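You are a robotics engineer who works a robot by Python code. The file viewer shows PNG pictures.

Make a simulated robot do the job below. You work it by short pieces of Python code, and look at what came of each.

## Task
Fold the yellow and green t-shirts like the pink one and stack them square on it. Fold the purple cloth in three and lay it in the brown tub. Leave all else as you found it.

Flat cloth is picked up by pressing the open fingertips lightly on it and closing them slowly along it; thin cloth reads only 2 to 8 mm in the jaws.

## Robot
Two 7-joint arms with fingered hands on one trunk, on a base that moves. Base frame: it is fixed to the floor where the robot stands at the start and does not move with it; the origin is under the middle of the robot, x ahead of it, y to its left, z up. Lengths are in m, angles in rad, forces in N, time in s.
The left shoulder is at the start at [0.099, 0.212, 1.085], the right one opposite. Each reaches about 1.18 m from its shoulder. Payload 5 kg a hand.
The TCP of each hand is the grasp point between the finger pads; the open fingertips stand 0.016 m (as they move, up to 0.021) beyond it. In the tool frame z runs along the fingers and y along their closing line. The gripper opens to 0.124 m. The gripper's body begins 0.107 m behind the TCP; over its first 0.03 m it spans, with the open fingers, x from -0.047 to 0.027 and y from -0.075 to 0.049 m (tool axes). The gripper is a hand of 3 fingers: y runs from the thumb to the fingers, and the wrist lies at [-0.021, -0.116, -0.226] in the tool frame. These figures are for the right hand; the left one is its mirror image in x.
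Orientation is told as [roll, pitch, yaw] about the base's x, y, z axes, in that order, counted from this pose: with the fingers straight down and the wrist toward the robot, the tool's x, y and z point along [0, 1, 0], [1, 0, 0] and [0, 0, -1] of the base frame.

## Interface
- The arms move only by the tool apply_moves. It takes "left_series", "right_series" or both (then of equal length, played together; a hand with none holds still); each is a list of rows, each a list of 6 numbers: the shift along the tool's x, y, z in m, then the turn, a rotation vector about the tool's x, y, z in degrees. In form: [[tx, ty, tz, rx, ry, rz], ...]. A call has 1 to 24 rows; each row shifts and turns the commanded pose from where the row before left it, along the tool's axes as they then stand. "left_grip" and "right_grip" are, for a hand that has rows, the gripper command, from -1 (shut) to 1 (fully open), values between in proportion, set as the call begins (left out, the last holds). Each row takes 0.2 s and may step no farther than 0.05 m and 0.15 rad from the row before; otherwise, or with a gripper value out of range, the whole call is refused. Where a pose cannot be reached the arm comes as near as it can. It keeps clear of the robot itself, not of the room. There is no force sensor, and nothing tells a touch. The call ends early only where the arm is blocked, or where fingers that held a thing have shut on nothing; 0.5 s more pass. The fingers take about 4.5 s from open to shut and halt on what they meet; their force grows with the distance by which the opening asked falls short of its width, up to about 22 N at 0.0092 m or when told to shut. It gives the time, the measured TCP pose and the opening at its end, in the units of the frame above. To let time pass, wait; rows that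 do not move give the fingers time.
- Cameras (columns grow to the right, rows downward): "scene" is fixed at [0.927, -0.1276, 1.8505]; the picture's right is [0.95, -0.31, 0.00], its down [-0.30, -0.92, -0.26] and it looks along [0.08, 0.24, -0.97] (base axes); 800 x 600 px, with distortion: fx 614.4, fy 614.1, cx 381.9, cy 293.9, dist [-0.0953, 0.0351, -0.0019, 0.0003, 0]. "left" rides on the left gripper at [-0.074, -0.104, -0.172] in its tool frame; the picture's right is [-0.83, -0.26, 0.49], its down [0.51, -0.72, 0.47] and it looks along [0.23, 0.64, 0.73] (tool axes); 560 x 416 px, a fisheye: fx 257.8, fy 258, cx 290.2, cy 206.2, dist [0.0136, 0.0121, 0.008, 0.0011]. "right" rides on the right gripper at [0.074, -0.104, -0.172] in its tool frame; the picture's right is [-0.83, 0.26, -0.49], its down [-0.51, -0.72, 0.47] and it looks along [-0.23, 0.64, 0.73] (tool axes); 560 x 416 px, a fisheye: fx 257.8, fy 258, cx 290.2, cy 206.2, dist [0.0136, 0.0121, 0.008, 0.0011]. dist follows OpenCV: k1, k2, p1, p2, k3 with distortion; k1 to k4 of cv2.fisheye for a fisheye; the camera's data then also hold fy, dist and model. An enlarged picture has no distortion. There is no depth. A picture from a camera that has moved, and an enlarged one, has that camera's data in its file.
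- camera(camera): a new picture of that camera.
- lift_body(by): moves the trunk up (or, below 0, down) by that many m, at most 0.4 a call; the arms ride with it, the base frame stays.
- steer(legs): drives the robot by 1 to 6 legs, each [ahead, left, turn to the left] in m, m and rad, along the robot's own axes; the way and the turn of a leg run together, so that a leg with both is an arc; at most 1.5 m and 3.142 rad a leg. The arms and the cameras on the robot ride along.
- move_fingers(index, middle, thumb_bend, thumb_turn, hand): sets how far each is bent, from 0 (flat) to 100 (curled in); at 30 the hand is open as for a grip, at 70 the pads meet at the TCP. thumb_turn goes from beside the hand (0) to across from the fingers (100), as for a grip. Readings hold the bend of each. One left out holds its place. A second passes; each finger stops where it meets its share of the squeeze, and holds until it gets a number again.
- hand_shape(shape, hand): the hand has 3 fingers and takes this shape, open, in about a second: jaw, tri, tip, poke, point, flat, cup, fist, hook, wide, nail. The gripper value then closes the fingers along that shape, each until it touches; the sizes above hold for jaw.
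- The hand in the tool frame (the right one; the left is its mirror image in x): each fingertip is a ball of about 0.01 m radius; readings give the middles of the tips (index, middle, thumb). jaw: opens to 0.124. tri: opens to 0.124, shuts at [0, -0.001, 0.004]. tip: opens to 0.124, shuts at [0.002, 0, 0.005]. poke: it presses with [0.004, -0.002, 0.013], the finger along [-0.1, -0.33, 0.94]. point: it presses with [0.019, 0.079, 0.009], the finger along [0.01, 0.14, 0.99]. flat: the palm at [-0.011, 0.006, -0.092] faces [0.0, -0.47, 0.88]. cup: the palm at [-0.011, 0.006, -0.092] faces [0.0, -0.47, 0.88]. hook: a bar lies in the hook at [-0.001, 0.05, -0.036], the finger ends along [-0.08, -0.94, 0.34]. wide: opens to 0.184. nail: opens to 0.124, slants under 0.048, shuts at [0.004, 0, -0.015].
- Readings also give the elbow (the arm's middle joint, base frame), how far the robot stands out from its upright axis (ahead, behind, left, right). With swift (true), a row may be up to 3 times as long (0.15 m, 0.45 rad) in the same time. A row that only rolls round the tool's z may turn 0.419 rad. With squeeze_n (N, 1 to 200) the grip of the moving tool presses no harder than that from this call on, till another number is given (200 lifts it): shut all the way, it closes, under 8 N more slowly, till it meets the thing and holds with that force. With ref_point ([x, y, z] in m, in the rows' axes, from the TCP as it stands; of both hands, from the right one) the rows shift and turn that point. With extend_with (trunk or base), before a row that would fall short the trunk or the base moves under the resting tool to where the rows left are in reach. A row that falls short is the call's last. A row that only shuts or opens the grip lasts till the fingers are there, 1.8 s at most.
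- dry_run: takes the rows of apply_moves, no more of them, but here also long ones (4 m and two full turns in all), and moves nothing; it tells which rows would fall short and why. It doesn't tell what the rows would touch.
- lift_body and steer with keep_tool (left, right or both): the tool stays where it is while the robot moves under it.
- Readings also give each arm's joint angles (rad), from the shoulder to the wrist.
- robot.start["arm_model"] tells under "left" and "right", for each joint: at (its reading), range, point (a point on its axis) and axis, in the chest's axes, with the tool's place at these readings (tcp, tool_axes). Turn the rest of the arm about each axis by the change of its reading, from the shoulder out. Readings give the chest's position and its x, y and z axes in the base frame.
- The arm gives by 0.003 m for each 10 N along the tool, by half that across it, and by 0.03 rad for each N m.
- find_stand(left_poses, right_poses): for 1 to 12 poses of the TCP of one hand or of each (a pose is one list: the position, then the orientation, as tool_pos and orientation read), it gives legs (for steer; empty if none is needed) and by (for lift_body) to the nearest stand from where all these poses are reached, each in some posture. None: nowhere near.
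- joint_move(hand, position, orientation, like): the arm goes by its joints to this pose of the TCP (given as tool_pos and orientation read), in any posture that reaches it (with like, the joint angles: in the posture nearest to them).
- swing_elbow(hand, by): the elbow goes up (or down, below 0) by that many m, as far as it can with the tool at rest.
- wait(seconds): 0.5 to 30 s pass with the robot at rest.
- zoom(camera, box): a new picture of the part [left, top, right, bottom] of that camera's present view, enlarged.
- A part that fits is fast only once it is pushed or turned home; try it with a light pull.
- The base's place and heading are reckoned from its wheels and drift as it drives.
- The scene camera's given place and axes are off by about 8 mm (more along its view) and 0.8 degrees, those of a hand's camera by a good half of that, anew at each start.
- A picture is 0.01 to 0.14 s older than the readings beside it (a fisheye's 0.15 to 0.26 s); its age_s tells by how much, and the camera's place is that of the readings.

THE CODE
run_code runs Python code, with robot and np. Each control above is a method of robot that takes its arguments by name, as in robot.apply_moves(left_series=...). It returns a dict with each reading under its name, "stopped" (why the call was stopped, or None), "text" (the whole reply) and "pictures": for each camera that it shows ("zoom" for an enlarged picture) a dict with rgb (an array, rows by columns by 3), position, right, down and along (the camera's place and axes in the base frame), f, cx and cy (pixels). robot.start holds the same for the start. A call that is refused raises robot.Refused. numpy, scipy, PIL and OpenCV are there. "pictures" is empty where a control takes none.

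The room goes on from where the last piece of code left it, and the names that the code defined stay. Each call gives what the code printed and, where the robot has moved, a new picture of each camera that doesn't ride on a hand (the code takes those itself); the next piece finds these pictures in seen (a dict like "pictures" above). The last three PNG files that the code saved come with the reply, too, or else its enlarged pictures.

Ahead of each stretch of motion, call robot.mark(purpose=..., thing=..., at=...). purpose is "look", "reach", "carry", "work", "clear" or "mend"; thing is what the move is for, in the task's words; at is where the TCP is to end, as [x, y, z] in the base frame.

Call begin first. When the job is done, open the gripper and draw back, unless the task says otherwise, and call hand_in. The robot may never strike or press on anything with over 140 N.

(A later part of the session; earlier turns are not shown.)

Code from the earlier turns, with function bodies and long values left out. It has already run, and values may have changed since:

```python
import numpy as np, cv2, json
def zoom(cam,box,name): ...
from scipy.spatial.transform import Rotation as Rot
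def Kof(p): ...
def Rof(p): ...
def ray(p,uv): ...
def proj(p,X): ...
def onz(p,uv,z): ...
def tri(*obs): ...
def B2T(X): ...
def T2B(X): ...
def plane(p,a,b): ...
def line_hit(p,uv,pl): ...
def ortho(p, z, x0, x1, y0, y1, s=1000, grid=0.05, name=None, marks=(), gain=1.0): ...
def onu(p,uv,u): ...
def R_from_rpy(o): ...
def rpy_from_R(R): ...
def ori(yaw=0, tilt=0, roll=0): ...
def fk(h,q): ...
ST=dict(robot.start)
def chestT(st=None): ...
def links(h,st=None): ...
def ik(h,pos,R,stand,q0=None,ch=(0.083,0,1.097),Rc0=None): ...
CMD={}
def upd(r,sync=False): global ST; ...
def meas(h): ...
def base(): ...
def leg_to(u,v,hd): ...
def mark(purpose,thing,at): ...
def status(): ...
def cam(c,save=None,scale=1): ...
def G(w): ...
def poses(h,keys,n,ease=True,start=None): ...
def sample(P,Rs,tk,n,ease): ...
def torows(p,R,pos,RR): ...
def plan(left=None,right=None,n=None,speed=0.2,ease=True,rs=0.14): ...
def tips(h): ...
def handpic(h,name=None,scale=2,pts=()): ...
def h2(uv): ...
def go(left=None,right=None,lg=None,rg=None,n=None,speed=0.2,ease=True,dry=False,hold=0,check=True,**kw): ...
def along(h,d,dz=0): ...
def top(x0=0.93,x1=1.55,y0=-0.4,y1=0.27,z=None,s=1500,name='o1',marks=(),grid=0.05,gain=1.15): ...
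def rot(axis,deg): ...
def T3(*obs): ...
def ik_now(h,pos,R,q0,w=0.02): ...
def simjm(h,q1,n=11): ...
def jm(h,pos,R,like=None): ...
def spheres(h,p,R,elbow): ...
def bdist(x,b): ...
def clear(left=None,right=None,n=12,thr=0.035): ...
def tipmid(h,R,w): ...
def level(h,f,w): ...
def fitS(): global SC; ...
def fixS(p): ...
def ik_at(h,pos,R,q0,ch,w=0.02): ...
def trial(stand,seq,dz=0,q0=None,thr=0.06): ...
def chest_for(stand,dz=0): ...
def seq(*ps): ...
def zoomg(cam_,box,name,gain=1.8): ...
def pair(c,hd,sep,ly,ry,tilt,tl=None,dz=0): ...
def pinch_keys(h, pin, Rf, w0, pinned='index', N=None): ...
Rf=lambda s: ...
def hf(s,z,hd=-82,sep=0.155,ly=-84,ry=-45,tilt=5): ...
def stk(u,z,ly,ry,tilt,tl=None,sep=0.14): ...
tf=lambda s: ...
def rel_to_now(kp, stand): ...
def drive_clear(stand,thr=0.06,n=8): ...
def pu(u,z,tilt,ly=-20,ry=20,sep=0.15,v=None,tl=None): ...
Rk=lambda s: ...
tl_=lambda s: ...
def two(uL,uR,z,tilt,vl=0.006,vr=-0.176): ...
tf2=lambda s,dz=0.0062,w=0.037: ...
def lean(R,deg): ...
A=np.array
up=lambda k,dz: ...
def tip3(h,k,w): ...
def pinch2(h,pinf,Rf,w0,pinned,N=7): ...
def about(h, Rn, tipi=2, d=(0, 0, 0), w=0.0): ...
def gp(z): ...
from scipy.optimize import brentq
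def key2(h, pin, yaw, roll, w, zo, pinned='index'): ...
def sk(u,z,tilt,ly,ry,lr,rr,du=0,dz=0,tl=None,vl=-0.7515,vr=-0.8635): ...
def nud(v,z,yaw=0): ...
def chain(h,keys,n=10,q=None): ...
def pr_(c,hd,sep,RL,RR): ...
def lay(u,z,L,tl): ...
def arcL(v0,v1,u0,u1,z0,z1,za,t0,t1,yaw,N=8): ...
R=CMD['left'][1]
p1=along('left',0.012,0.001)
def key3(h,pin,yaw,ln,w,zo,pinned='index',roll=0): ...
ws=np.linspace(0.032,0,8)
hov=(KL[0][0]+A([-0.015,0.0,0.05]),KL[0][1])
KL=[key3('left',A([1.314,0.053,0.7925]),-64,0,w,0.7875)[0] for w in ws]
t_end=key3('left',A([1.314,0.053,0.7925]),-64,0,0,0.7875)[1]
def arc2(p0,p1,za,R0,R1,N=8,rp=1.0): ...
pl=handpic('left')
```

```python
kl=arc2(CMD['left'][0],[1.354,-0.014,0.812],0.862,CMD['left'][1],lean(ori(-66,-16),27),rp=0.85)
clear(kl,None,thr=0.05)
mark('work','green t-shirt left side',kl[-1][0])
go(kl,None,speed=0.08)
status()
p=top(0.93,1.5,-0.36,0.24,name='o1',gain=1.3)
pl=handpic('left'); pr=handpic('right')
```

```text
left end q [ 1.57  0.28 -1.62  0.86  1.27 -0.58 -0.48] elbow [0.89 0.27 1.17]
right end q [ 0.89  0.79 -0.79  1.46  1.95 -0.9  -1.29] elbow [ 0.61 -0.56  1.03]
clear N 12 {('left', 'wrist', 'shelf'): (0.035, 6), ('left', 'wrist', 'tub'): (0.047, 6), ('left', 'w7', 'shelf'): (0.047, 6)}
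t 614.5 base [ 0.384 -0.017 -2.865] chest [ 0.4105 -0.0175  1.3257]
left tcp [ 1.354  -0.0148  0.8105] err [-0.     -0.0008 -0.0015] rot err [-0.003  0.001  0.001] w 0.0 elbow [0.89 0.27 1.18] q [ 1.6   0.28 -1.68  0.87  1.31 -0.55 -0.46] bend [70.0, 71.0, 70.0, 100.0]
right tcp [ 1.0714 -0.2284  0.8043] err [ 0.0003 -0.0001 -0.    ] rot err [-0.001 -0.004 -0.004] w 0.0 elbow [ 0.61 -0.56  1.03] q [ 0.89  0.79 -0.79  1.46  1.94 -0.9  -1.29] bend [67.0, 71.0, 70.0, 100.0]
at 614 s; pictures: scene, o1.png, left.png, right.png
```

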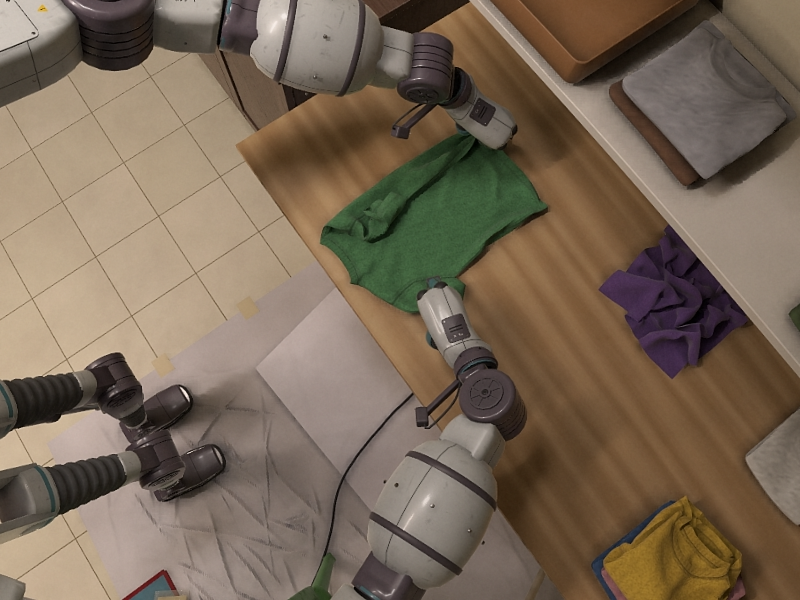

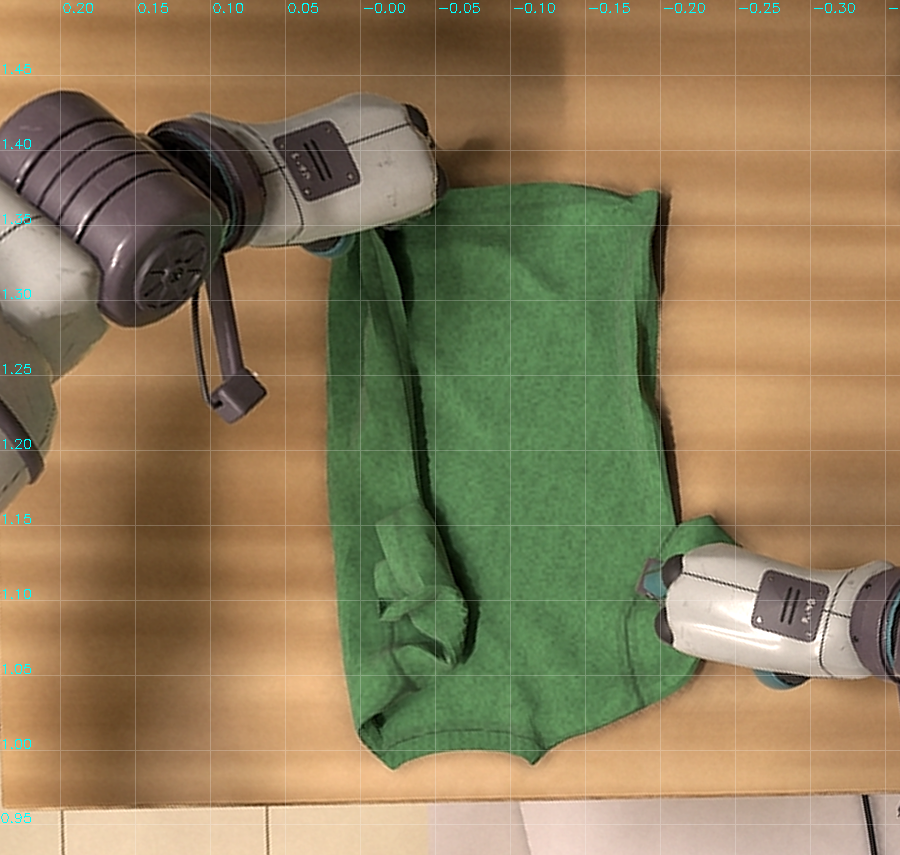

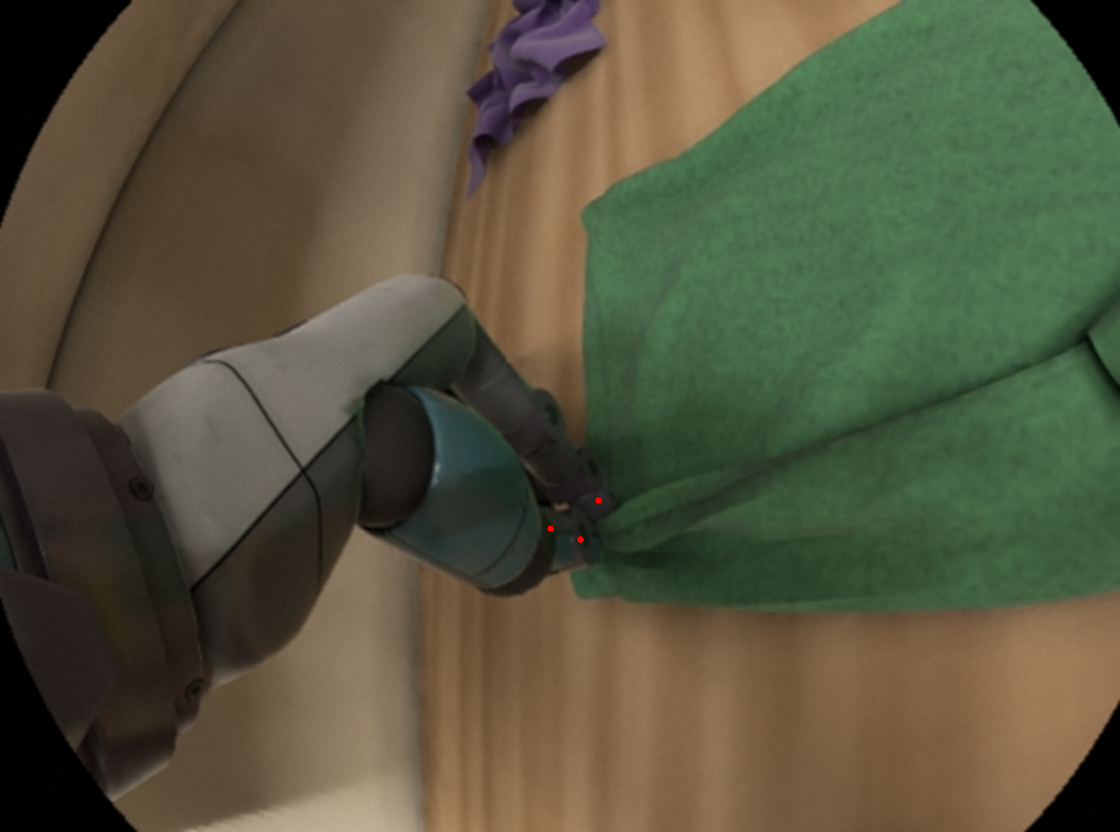

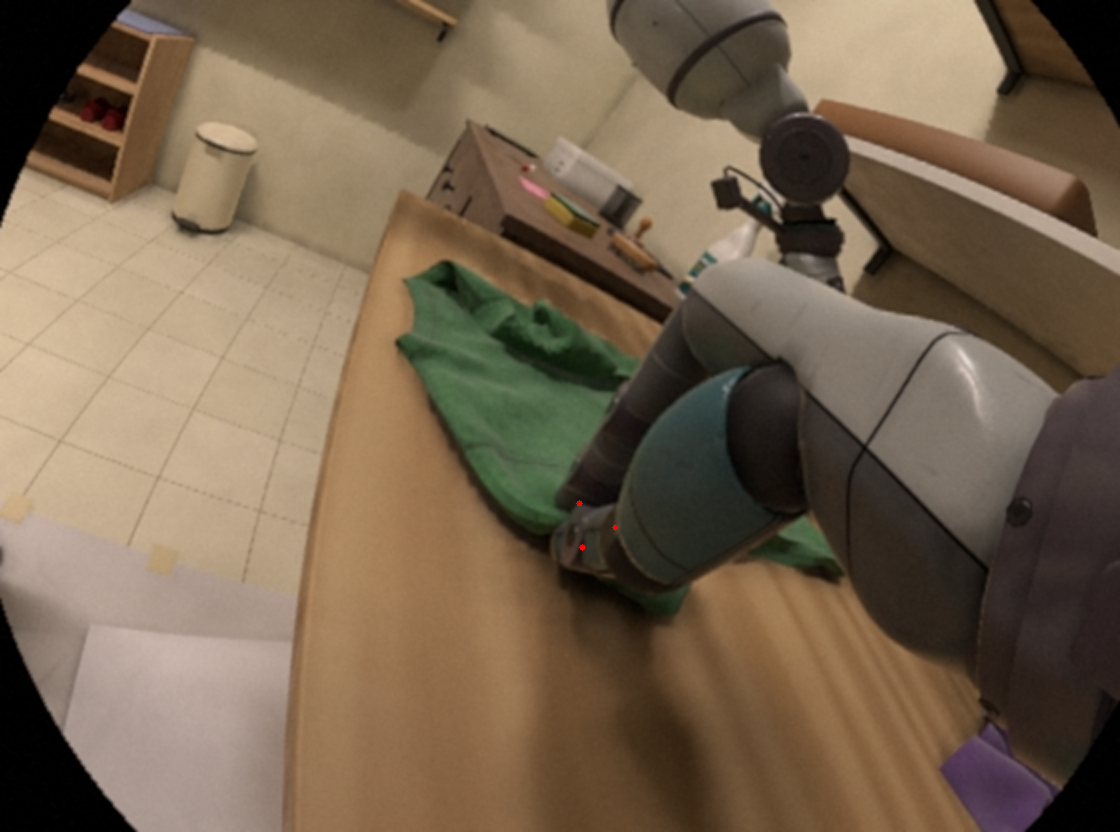

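```python
R=CMD['left'][1]
go([(CMD['left'][0]+A([0.001,-0.014,-0.002]),R)],None,speed=0.05)
p1=along('left',0.014,0.001)
mark('clear','green t-shirt left side',p1+A([-0.05,0.06,0.07]))
go([(p1,R)],None,lg=G(0.03),n=5,ease=False,hold=1)
kl=[(p1+A([-0.003,-0.004,0.03]),R),(A([1.30,0.02,0.88]),lean(ori(-50,-10),15)),(A([1.25,0.09,0.89]),ori(-28,0,-6))]
clear(kl,None,thr=0.05)
go(kl,None,speed=0.15)
p=top(0.93,1.5,-0.36,0.24,name='o1',gain=1.3)
pl=handpic('left'); pr=handpic('right')
```

```text
left end q [ 1.64  0.69 -1.6   1.37  1.29 -0.69  0.36] elbow [0.83 0.45 1.22]
right end q [ 0.89  0.79 -0.79  1.46  1.95 -0.9  -1.29] elbow [ 0.61 -0.56  1.03]
clear N 12 {('left', 'wrist', 'shelf'): (0.039, 2), ('left', 'w7', 'shelf'): (0.049, 2)}
at 619 s; pictures: scene, o1.png, left.png, right.png
```

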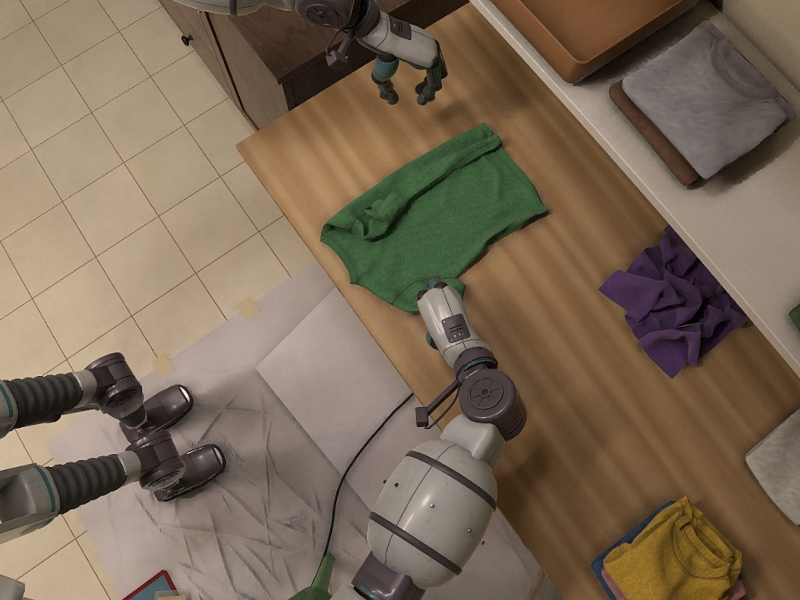

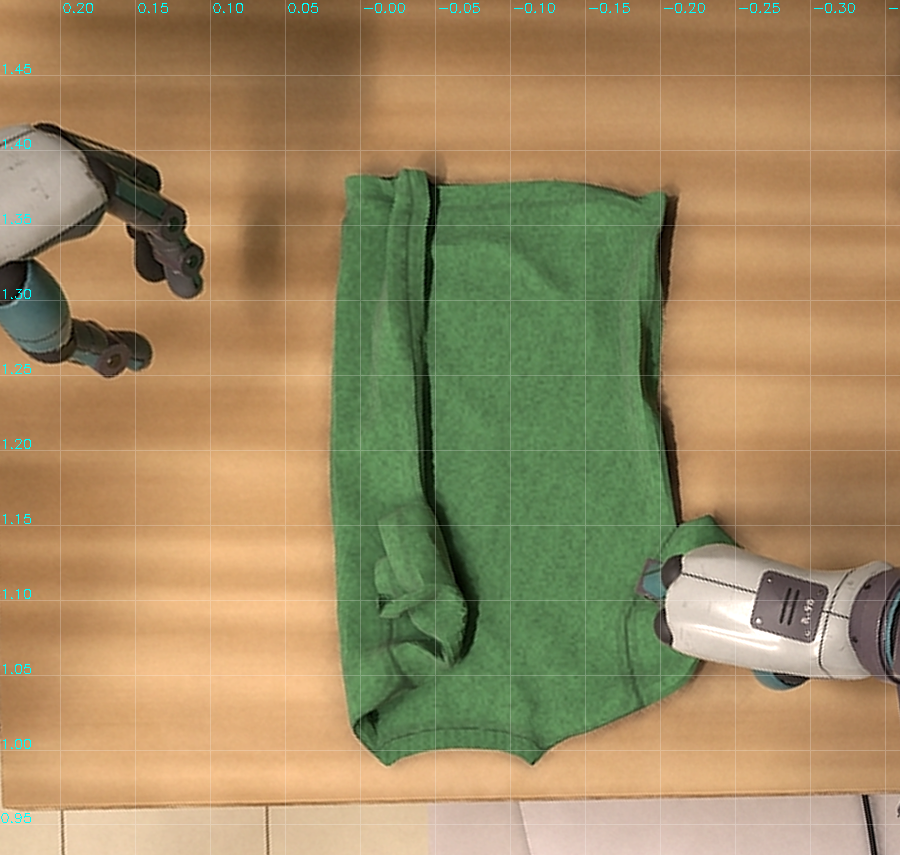

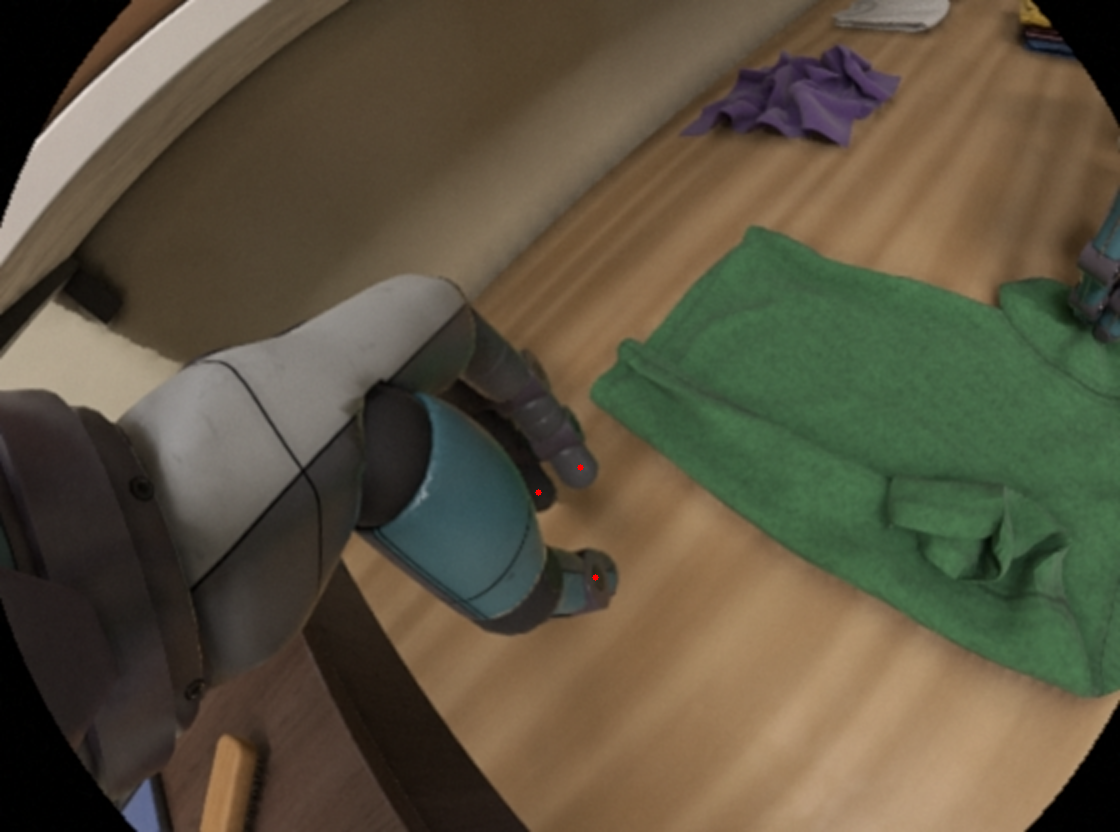

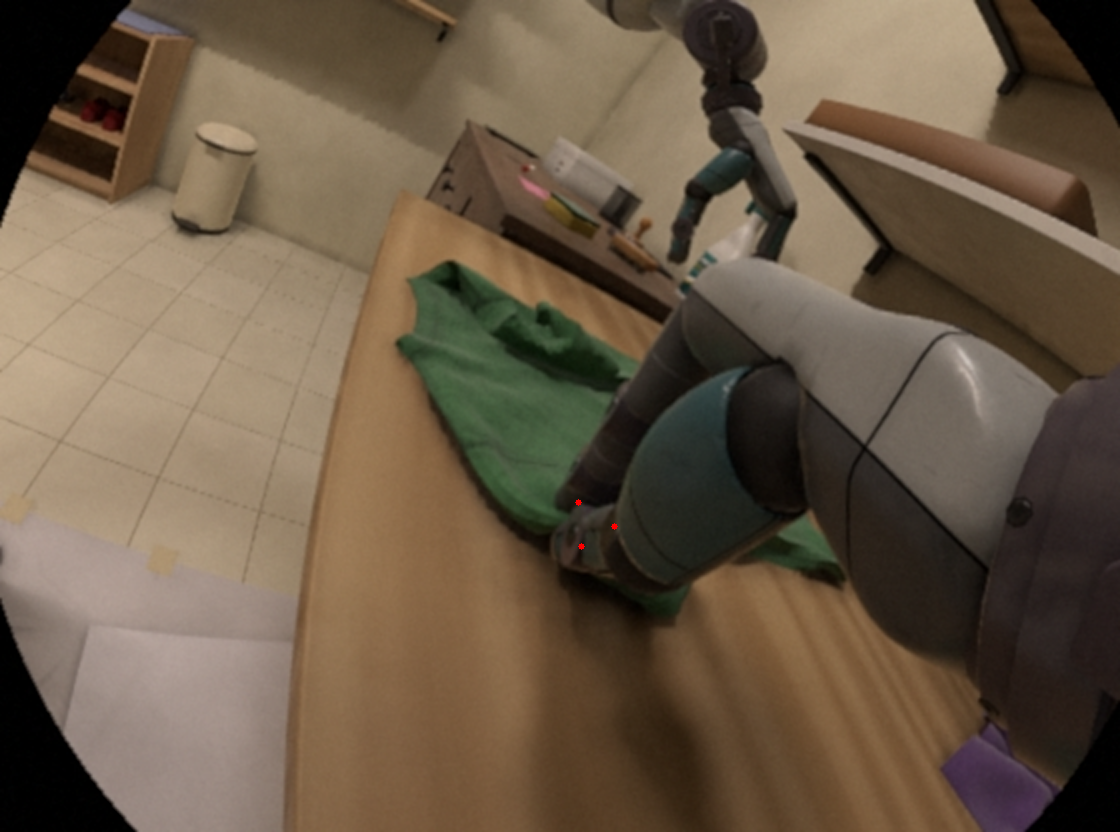

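```python
kr=arcL(CMD['right'][0][1],-0.092,1.071,1.073,CMD['right'][0][2],0.819,0.868,21,-18,72)
clear(None,kr)
mark('work','green t-shirt right sleeve',kr[-1][0])
go(None,kr,speed=0.10)
status()
p=top(0.93,1.5,-0.36,0.24,name='o1',gain=1.3)
pr=handpic('right')
im=ortho(pr,0.79,0.96,1.4,-0.28,0.07,s=2000,grid=0.05,name='or',gain=1.5)
```

```text
left end q [ 1.64  0.69 -1.62  1.37  1.29 -0.68  0.37] elbow [0.83 0.45 1.22]
right end q [ 1.3   0.52 -1.23  1.53  1.19 -1.26 -0.41] elbow [ 0.77 -0.45  1.09]
clear N 12 {}
t 622.0 base [ 0.384 -0.017 -2.865] chest [ 0.4104 -0.0167  1.3263]
left tcp [1.2502 0.0901 0.8887] err [ 0.0002  0.0001 -0.0013] rot err [-0.003 -0.004 -0.004] w 0.0306 elbow [0.83 0.45 1.22] q [ 1.64  0.69 -1.62  1.37  1.3  -0.68  0.36] bend [60.0, 60.0, 60.0, 100.0]
right tcp [ 1.0737 -0.0914  0.8189] err [ 0.0007  0.0006 -0.0001] rot err [-0.001 -0.004 -0.004] w 0.0 elbow [ 0.78 -0.46  1.09] q [ 1.32  0.52 -1.25  1.53  1.2  -1.24 -0.39] bend [67.0, 71.0, 70.0, 100.0]
at 622 s; pictures: scene, o1.png, right.png, or.png
```

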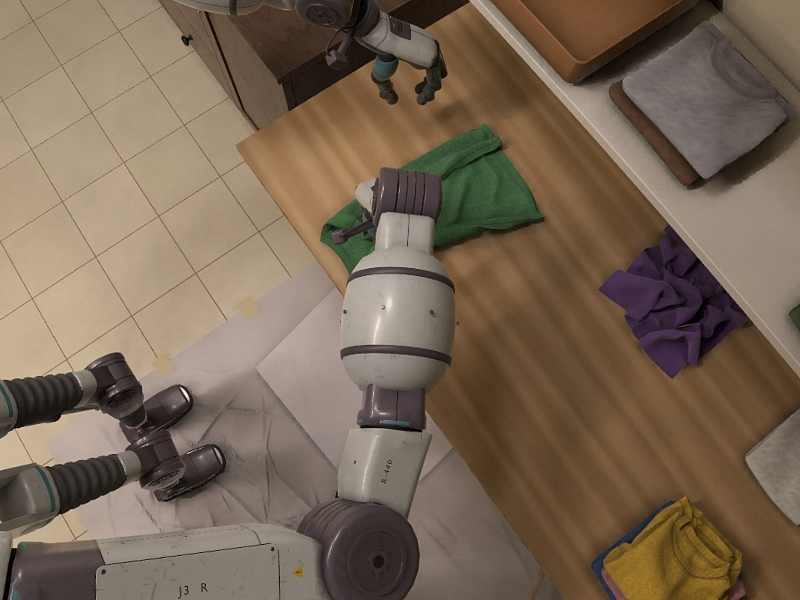

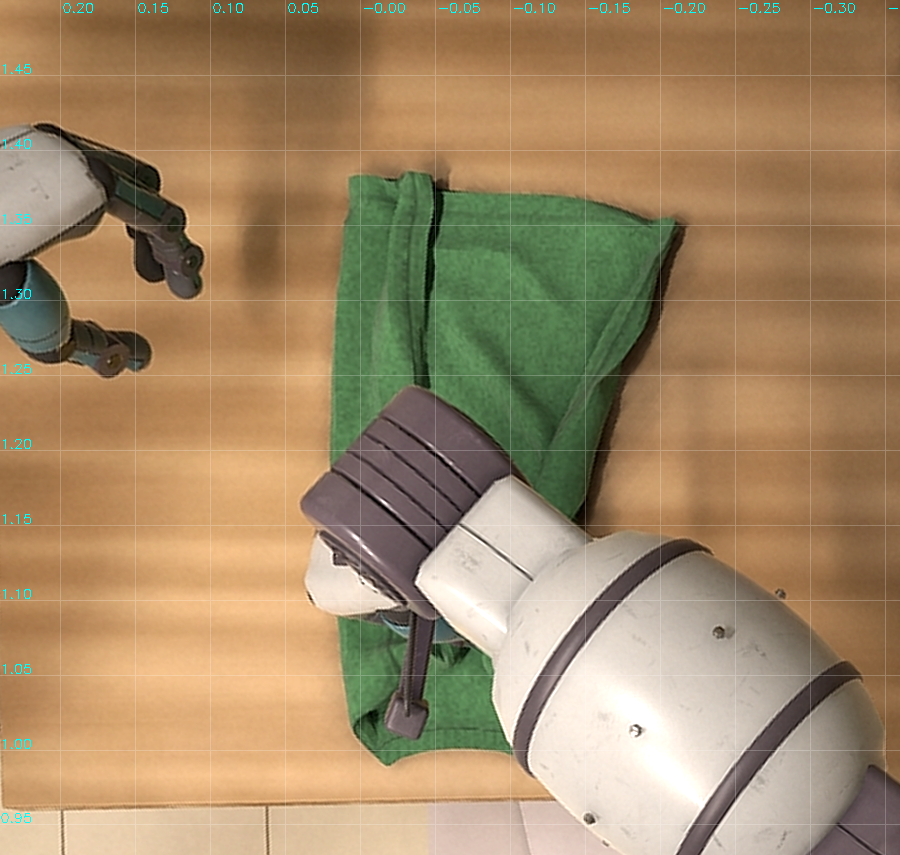

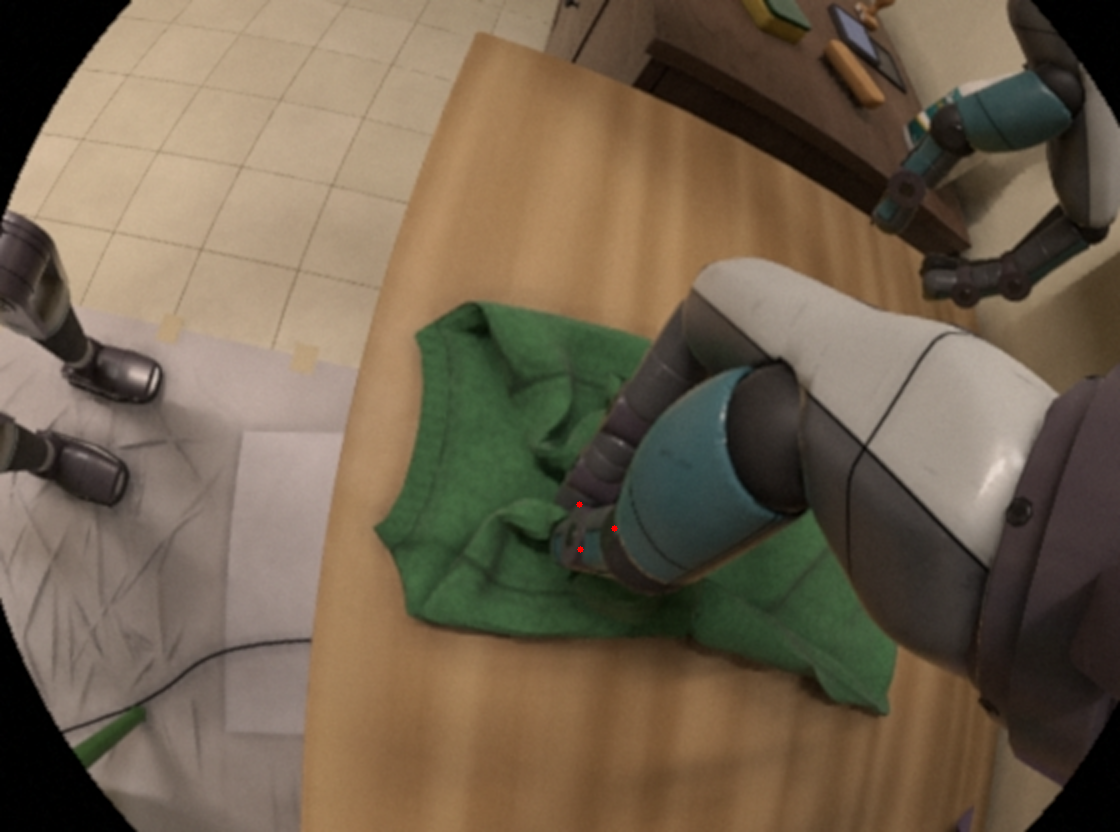

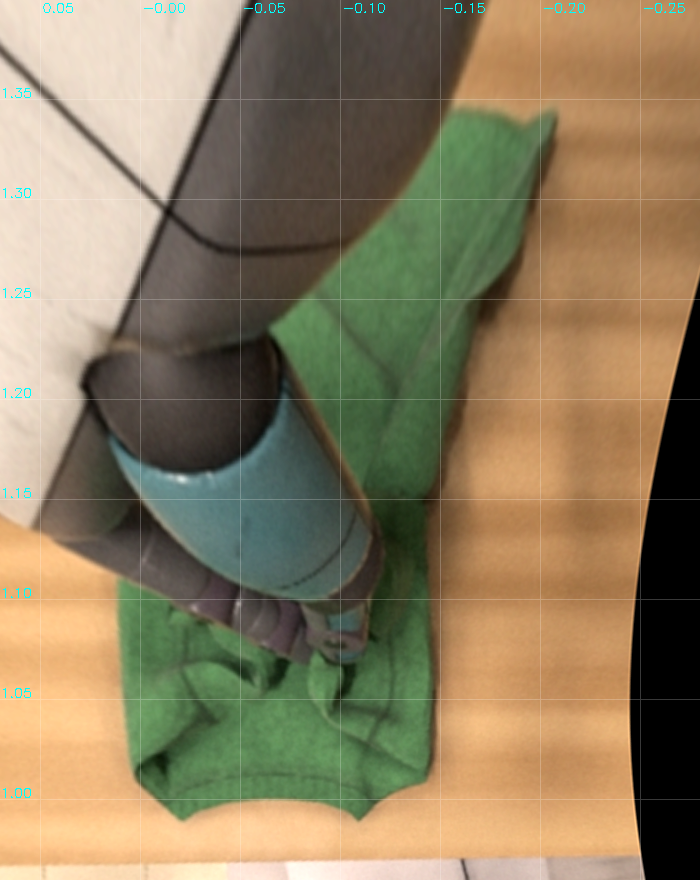

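```python
R=CMD['right'][1]
p1=along('right',0.012,0.002)
mark('clear','green t-shirt right sleeve',p1+A([0,0,0.05]))
go(None,[(p1,R)],rg=G(0.032),n=5,ease=False,hold=1)
KR=[key3('right',A([1.318,-0.171,0.7925]),68,0,w,0.7875)[0] for w in ws]
hov=(KR[0][0]+A([-0.015,0.0,0.05]),KR[0][1])
kr=[(p1+A([0,0,0.03]),R),(p1+A([0.03,-0.02,0.065]),ori(71,-12)),hov]
clear(None,kr+[KR[0],KR[-1]],thr=0.05)
mark('reach','green t-shirt right hem corner',KR[0][0])
go(None,kr,speed=0.17)
p=top(0.93,1.5,-0.36,0.24,name='o1',gain=1.3)
pr=handpic('right')
im=ortho(pr,0.785,1.15,1.45,-0.3,0.0,s=2500,grid=0.05,name='or',gain=1.5,marks=[t[:2] for t in tip3('right',KR[0],0.032)])
```

```text
left end q [ 1.64  0.69 -1.62  1.37  1.3  -0.68  0.36] elbow [0.83 0.45 1.22]
right end q [ 1.46  0.14 -0.76  0.16  1.81 -1.12 -1.69] elbow [ 0.86 -0.3   1.14]
clear N 13 {('right', 'wrist', 'shelf'): (0.021, 8), ('right', 'ik', ''): (-0.063, 12), ('right', 'thumbbase', 'table'): (0.048, 12)}
at 626 s; pictures: scene, o1.png, right.png, or.png
```

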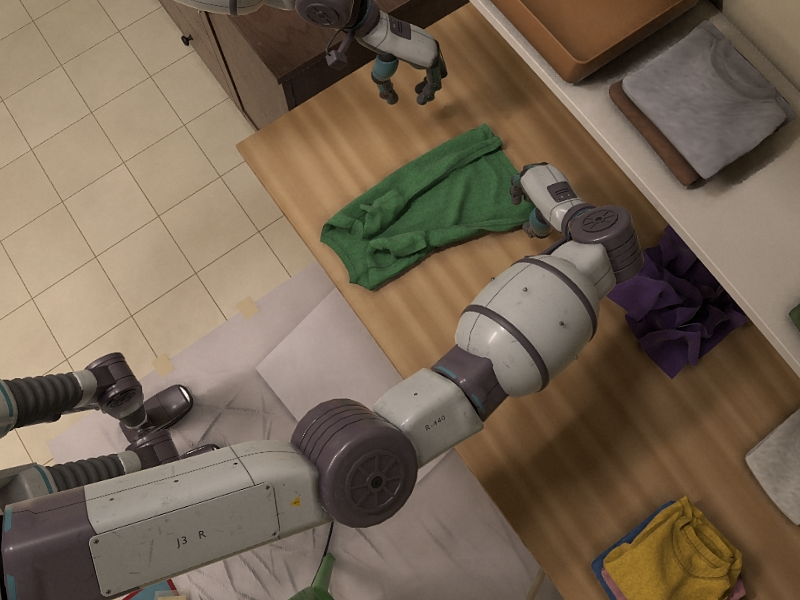

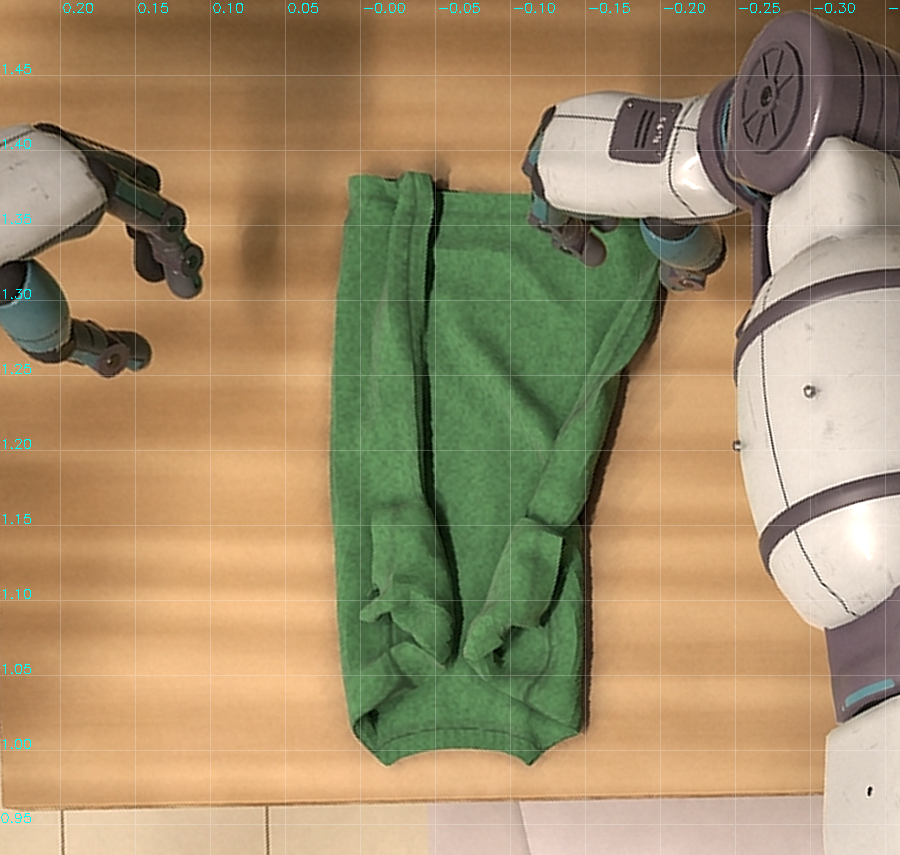

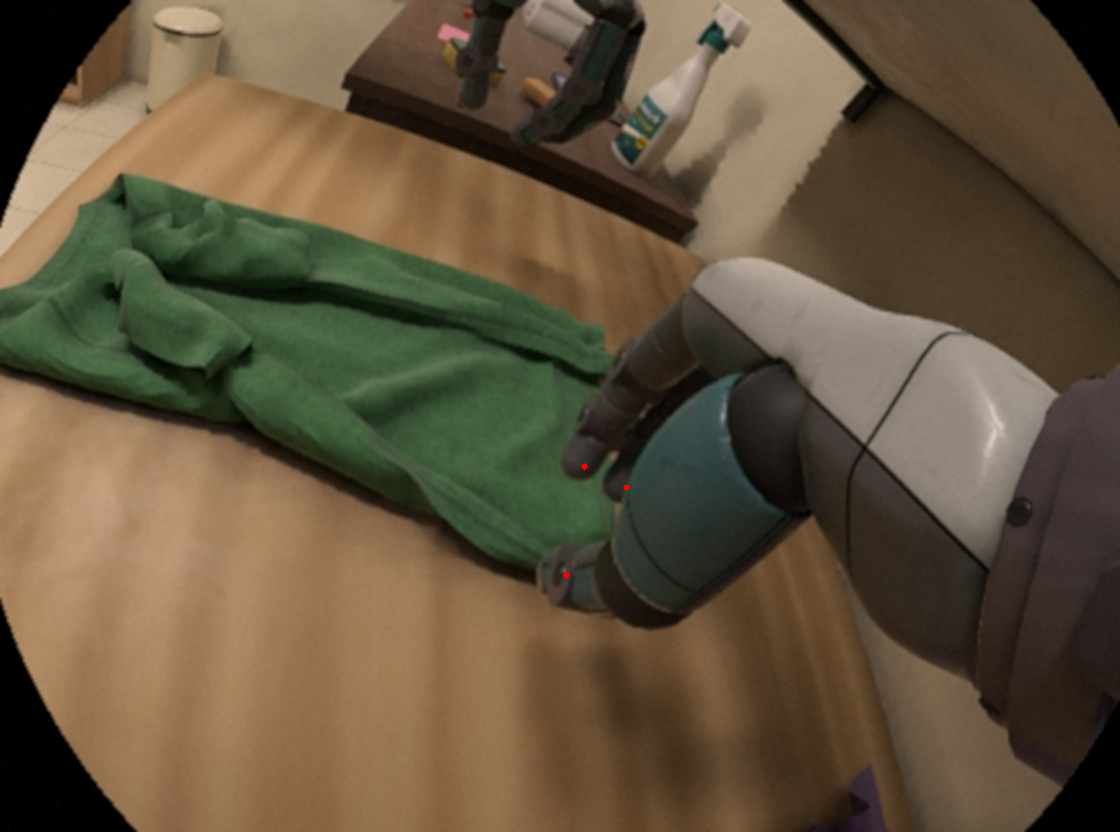

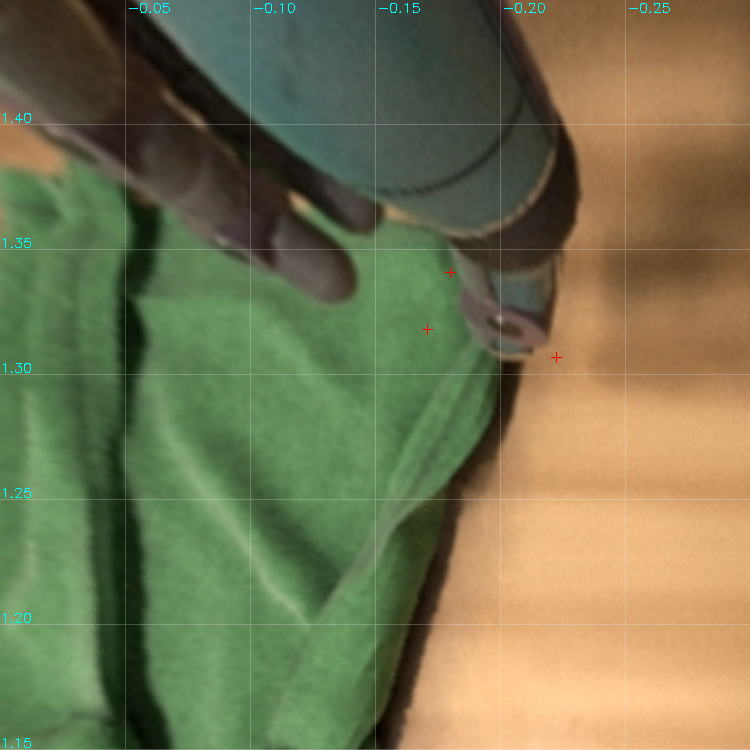

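```python
status()
for yaw,ln in((68,0),(62,6),(62,12),(58,10)):
    KR=[key3('right',A([1.325,-0.174,0.7925]),yaw,ln,w,0.7875)[0] for w in ws]
    kr=arc2(KR[-1][0],[1.356,-0.104,0.811],0.862,KR[-1][1],lean(ori(62,-16),28),rp=0.85)
    print(yaw,ln,tip3('right',KR[0],0.032).tolist(),tip3('right',KR[-1],0).tolist())
    clear(None,[KR[0],KR[-1]]+kr,thr=0.05,n=20); print(go(None,[KR[0],KR[-1]]+kr,dry=True,n=20))
```

```text
t 625.8 base [ 0.384 -0.017 -2.865] chest [ 0.4103 -0.0166  1.3268]
left tcp [1.2504 0.0903 0.8885] err [ 0.0004  0.0003 -0.0015] rot err [-0.003 -0.004 -0.004] w 0.0306 elbow [0.83 0.45 1.22] q [ 1.64  0.69 -1.62  1.37  1.3  -0.68  0.36] bend [60.0, 60.0, 60.0, 100.0]
right tcp [ 1.3012 -0.199   0.8443] err [-0.0003 -0.0002  0.0001] rot err [0.003 0.004 0.002] w 0.0326 elbow [ 0.83 -0.37  1.12] q [ 1.41  0.32 -0.92  0.62  1.65 -1.14 -1.25] bend [60.0, 59.0, 60.0, 100.0]
68 0 [[1.325, -0.174, 0.7925], [1.3482, -0.1833, 0.7923], [1.314, -0.2254, 0.7875]] [[1.325, -0.174, 0.7925], [1.3482, -0.1833, 0.7923], [1.3261, -0.1954, 0.7875]]
left end q [ 1.64  0.69 -1.62  1.37  1.3  -0.68  0.36] elbow [0.83 0.45 1.22]
right end q [ 1.4   0.24 -1.19  0.84  1.06 -0.7  -0.68] elbow [ 0.84 -0.33  1.11]
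clear N 20 {('right', 'wrist', 'shelf'): (0.022, 0), ('right', 'ik', ''): (-0.106, 7), ('right', 'thumbbase', 'table'): (0.049, 7), ('right', 'w7', 'shelf'): (0.045, 13)}
N 20 ['right hand would fall short: row 4, 5, 7 (row 4: the arm is stretched; short by 0.007 m and 0.0 rad; another posture of the arm reaches the last pose; with extend_with the robot looks for a place from which the rows are in reach)']
False
62 6 [[1.325, -0.174, 0.7925], [1.347, -0.1857, 0.7946], [1.309, -0.2241, 0.7875]] [[1.325, -0.174, 0.7925], [1.347, -0.1857, 0.7946], [1.3243, -0.1954, 0.7875]]
left end q [ 1.64  0.69 -1.62  1.37  1.3  -0.68  0.36] elbow [0.83 0.45 1.22]
right end q [ 1.39  0.24 -1.15  0.84  1.04 -0.71 -0.7 ] elbow [ 0.83 -0.33  1.1 ]
clear N 20 {('right', 'wrist', 'shelf'): (0.027, 0), ('right', 'thumbbase', 'table'): (0.047, 7)}
N 20 ['every row is in reach']
True
62 12 [[1.325, -0.174, 0.7925], [1.3466, -0.1857, 0.7969], [1.3092, -0.2241, 0.7875]] [[1.325, -0.174, 0.7925], [1.3467, -0.1857, 0.7969], [1.3249, -0.1954, 0.7875]]
left end q [ 1.64  0.69 -1.62  1.37  1.3  -0.68  0.36] elbow [0.83 0.45 1.22]
right end q [ 1.38  0.23 -1.13  0.84  1.02 -0.72 -0.7 ] elbow [ 0.83 -0.33  1.1 ]
clear N 20 {('right', 'wrist', 'shelf'): (0.03, 0), ('right', 'thumbbase', 'table'): (0.045, 7)}
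N 20 ['every row is in reach']
True
58 10 [[1.325, -0.174, 0.7925], [1.3459, -0.1872, 0.796], [1.3057, -0.2229, 0.7875]] [[1.325, -0.174, 0.7925], [1.3459, -0.1872, 0.796], [1.3231, -0.1953, 0.7875]]
left end q [ 1.64  0.69 -1.62  1.37  1.3  -0.68  0.36] elbow [0.83 0.45 1.22]
right end q [ 1.38  0.24 -1.13  0.84  1.03 -0.72 -0.7 ] elbow [ 0.83 -0.33  1.1 ]
clear N 20 {('right', 'wrist', 'shelf'): (0.03, 0), ('right', 'thumbbase', 'table'): (0.046, 8)}
N 20 ['every row is in reach']
True
at 626 s; pictures: scene
```

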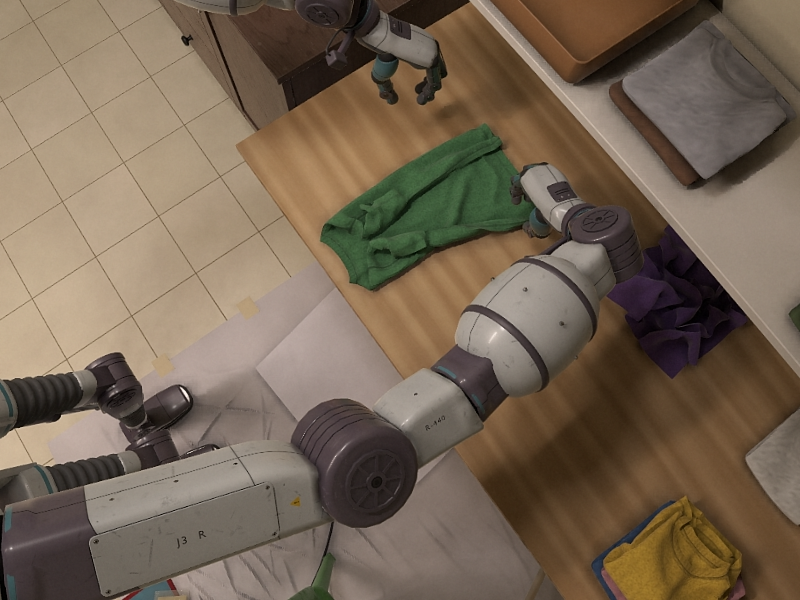

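```python
KR=[key3('right',A([1.326,-0.175,0.7925]),62,6,w,0.7875)[0] for w in ws]
go(None,[KR[0]],speed=0.12)
go(None,KR[1:],rg=-1,n=7,ease=False,hold=3)
status(); print(tips('right').round(4))
pr=handpic('right')
```

```text
t 629.0 base [ 0.384 -0.017 -2.865] chest [ 0.4087 -0.0175  1.3268]
left tcp [1.249  0.0896 0.8898] err [-0.001  -0.0004 -0.0002] rot err [-0.001 -0.005 -0.004] w 0.0306 elbow [0.83 0.45 1.22] q [ 1.64  0.69 -1.62  1.37  1.3  -0.68  0.36] bend [60.0, 60.0, 60.0, 100.0]
right tcp [ 1.3291 -0.1907  0.7977] err [ 0.0005 -0.0018  0.0034] rot err [-0.004 -0.001 -0.002] w 0.0 elbow [ 0.82 -0.35  1.08] q [ 1.31  0.26 -0.73  0.52  1.76 -0.96 -1.53] bend [69.0, 71.0, 70.0, 100.0]
[[ 1.3252 -0.1784  0.7935]
 [ 1.3447 -0.1935  0.796 ]
 [ 1.3261 -0.197   0.7922]]
at 629 s; pictures: scene, right.png
```

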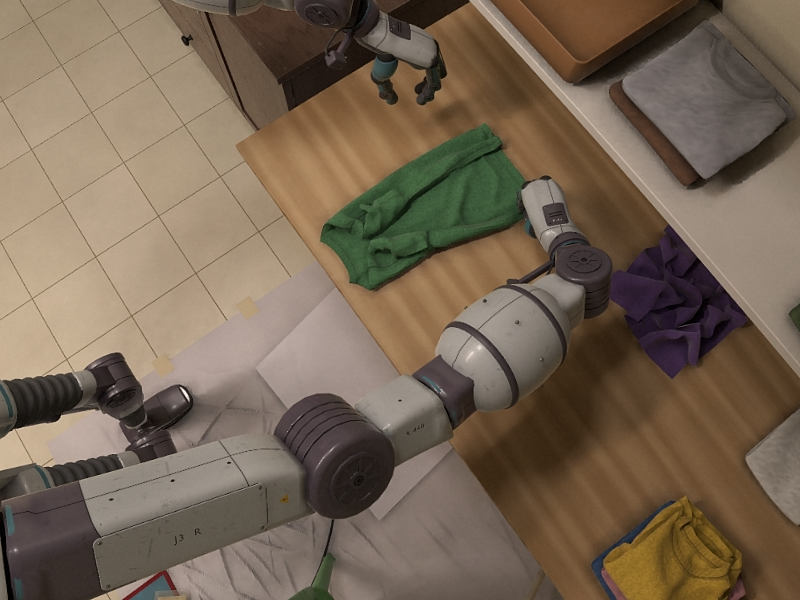

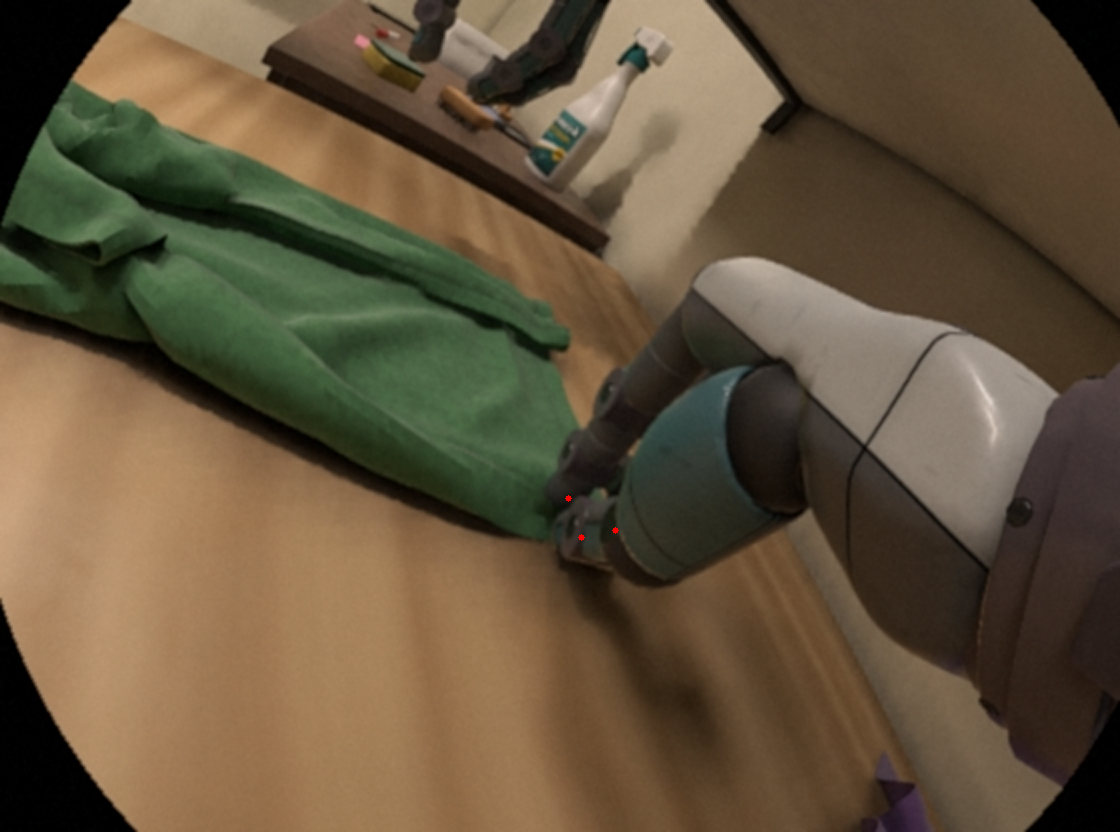

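```python
kr=arc2(CMD['right'][0],[1.353,-0.107,0.810],0.858,CMD['right'][1],lean(ori(62,-16),28),rp=0.85)
clear(None,kr,thr=0.05)
mark('work','green t-shirt right side',kr[-1][0])
go(None,kr,speed=0.08)
status()
p=top(0.93,1.5,-0.36,0.24,name='o1',gain=1.3)
pr=handpic('right'); pl=handpic('left')
im=ortho(pr,0.785,0.96,1.45,-0.25,0.1,s=1800,grid=0.05,name='or',gain=1.5)
```

```text
left end q [ 1.64  0.69 -1.62  1.37  1.3  -0.68  0.36] elbow [0.83 0.45 1.22]
right end q [ 1.37  0.24 -1.12  0.84  1.01 -0.72 -0.7 ] elbow [ 0.83 -0.33  1.1 ]
clear N 12 {('right', 'wrist', 'shelf'): (0.048, 6)}
t 631.9 base [ 0.384 -0.017 -2.865] chest [ 0.4099 -0.0169  1.3266]
left tcp [1.25   0.0898 0.889 ] err [ 0.     -0.0002 -0.001 ] rot err [-0.001 -0.005 -0.004] w 0.0306 elbow [0.83 0.45 1.22] q [ 1.64  0.69 -1.62  1.37  1.3  -0.68  0.36] bend [60.0, 60.0, 60.0, 100.0]
right tcp [ 1.3534 -0.1075  0.8103] err [ 0.0004 -0.0005  0.0003] rot err [ 0.004 -0.004 -0.002] w 0.0 elbow [ 0.83 -0.34  1.11] q [ 1.4   0.26 -1.19  0.86  1.05 -0.69 -0.67] bend [70.0, 71.0, 70.0, 100.0]
at 633 s; pictures: scene, right.png, left.png, or.png
```

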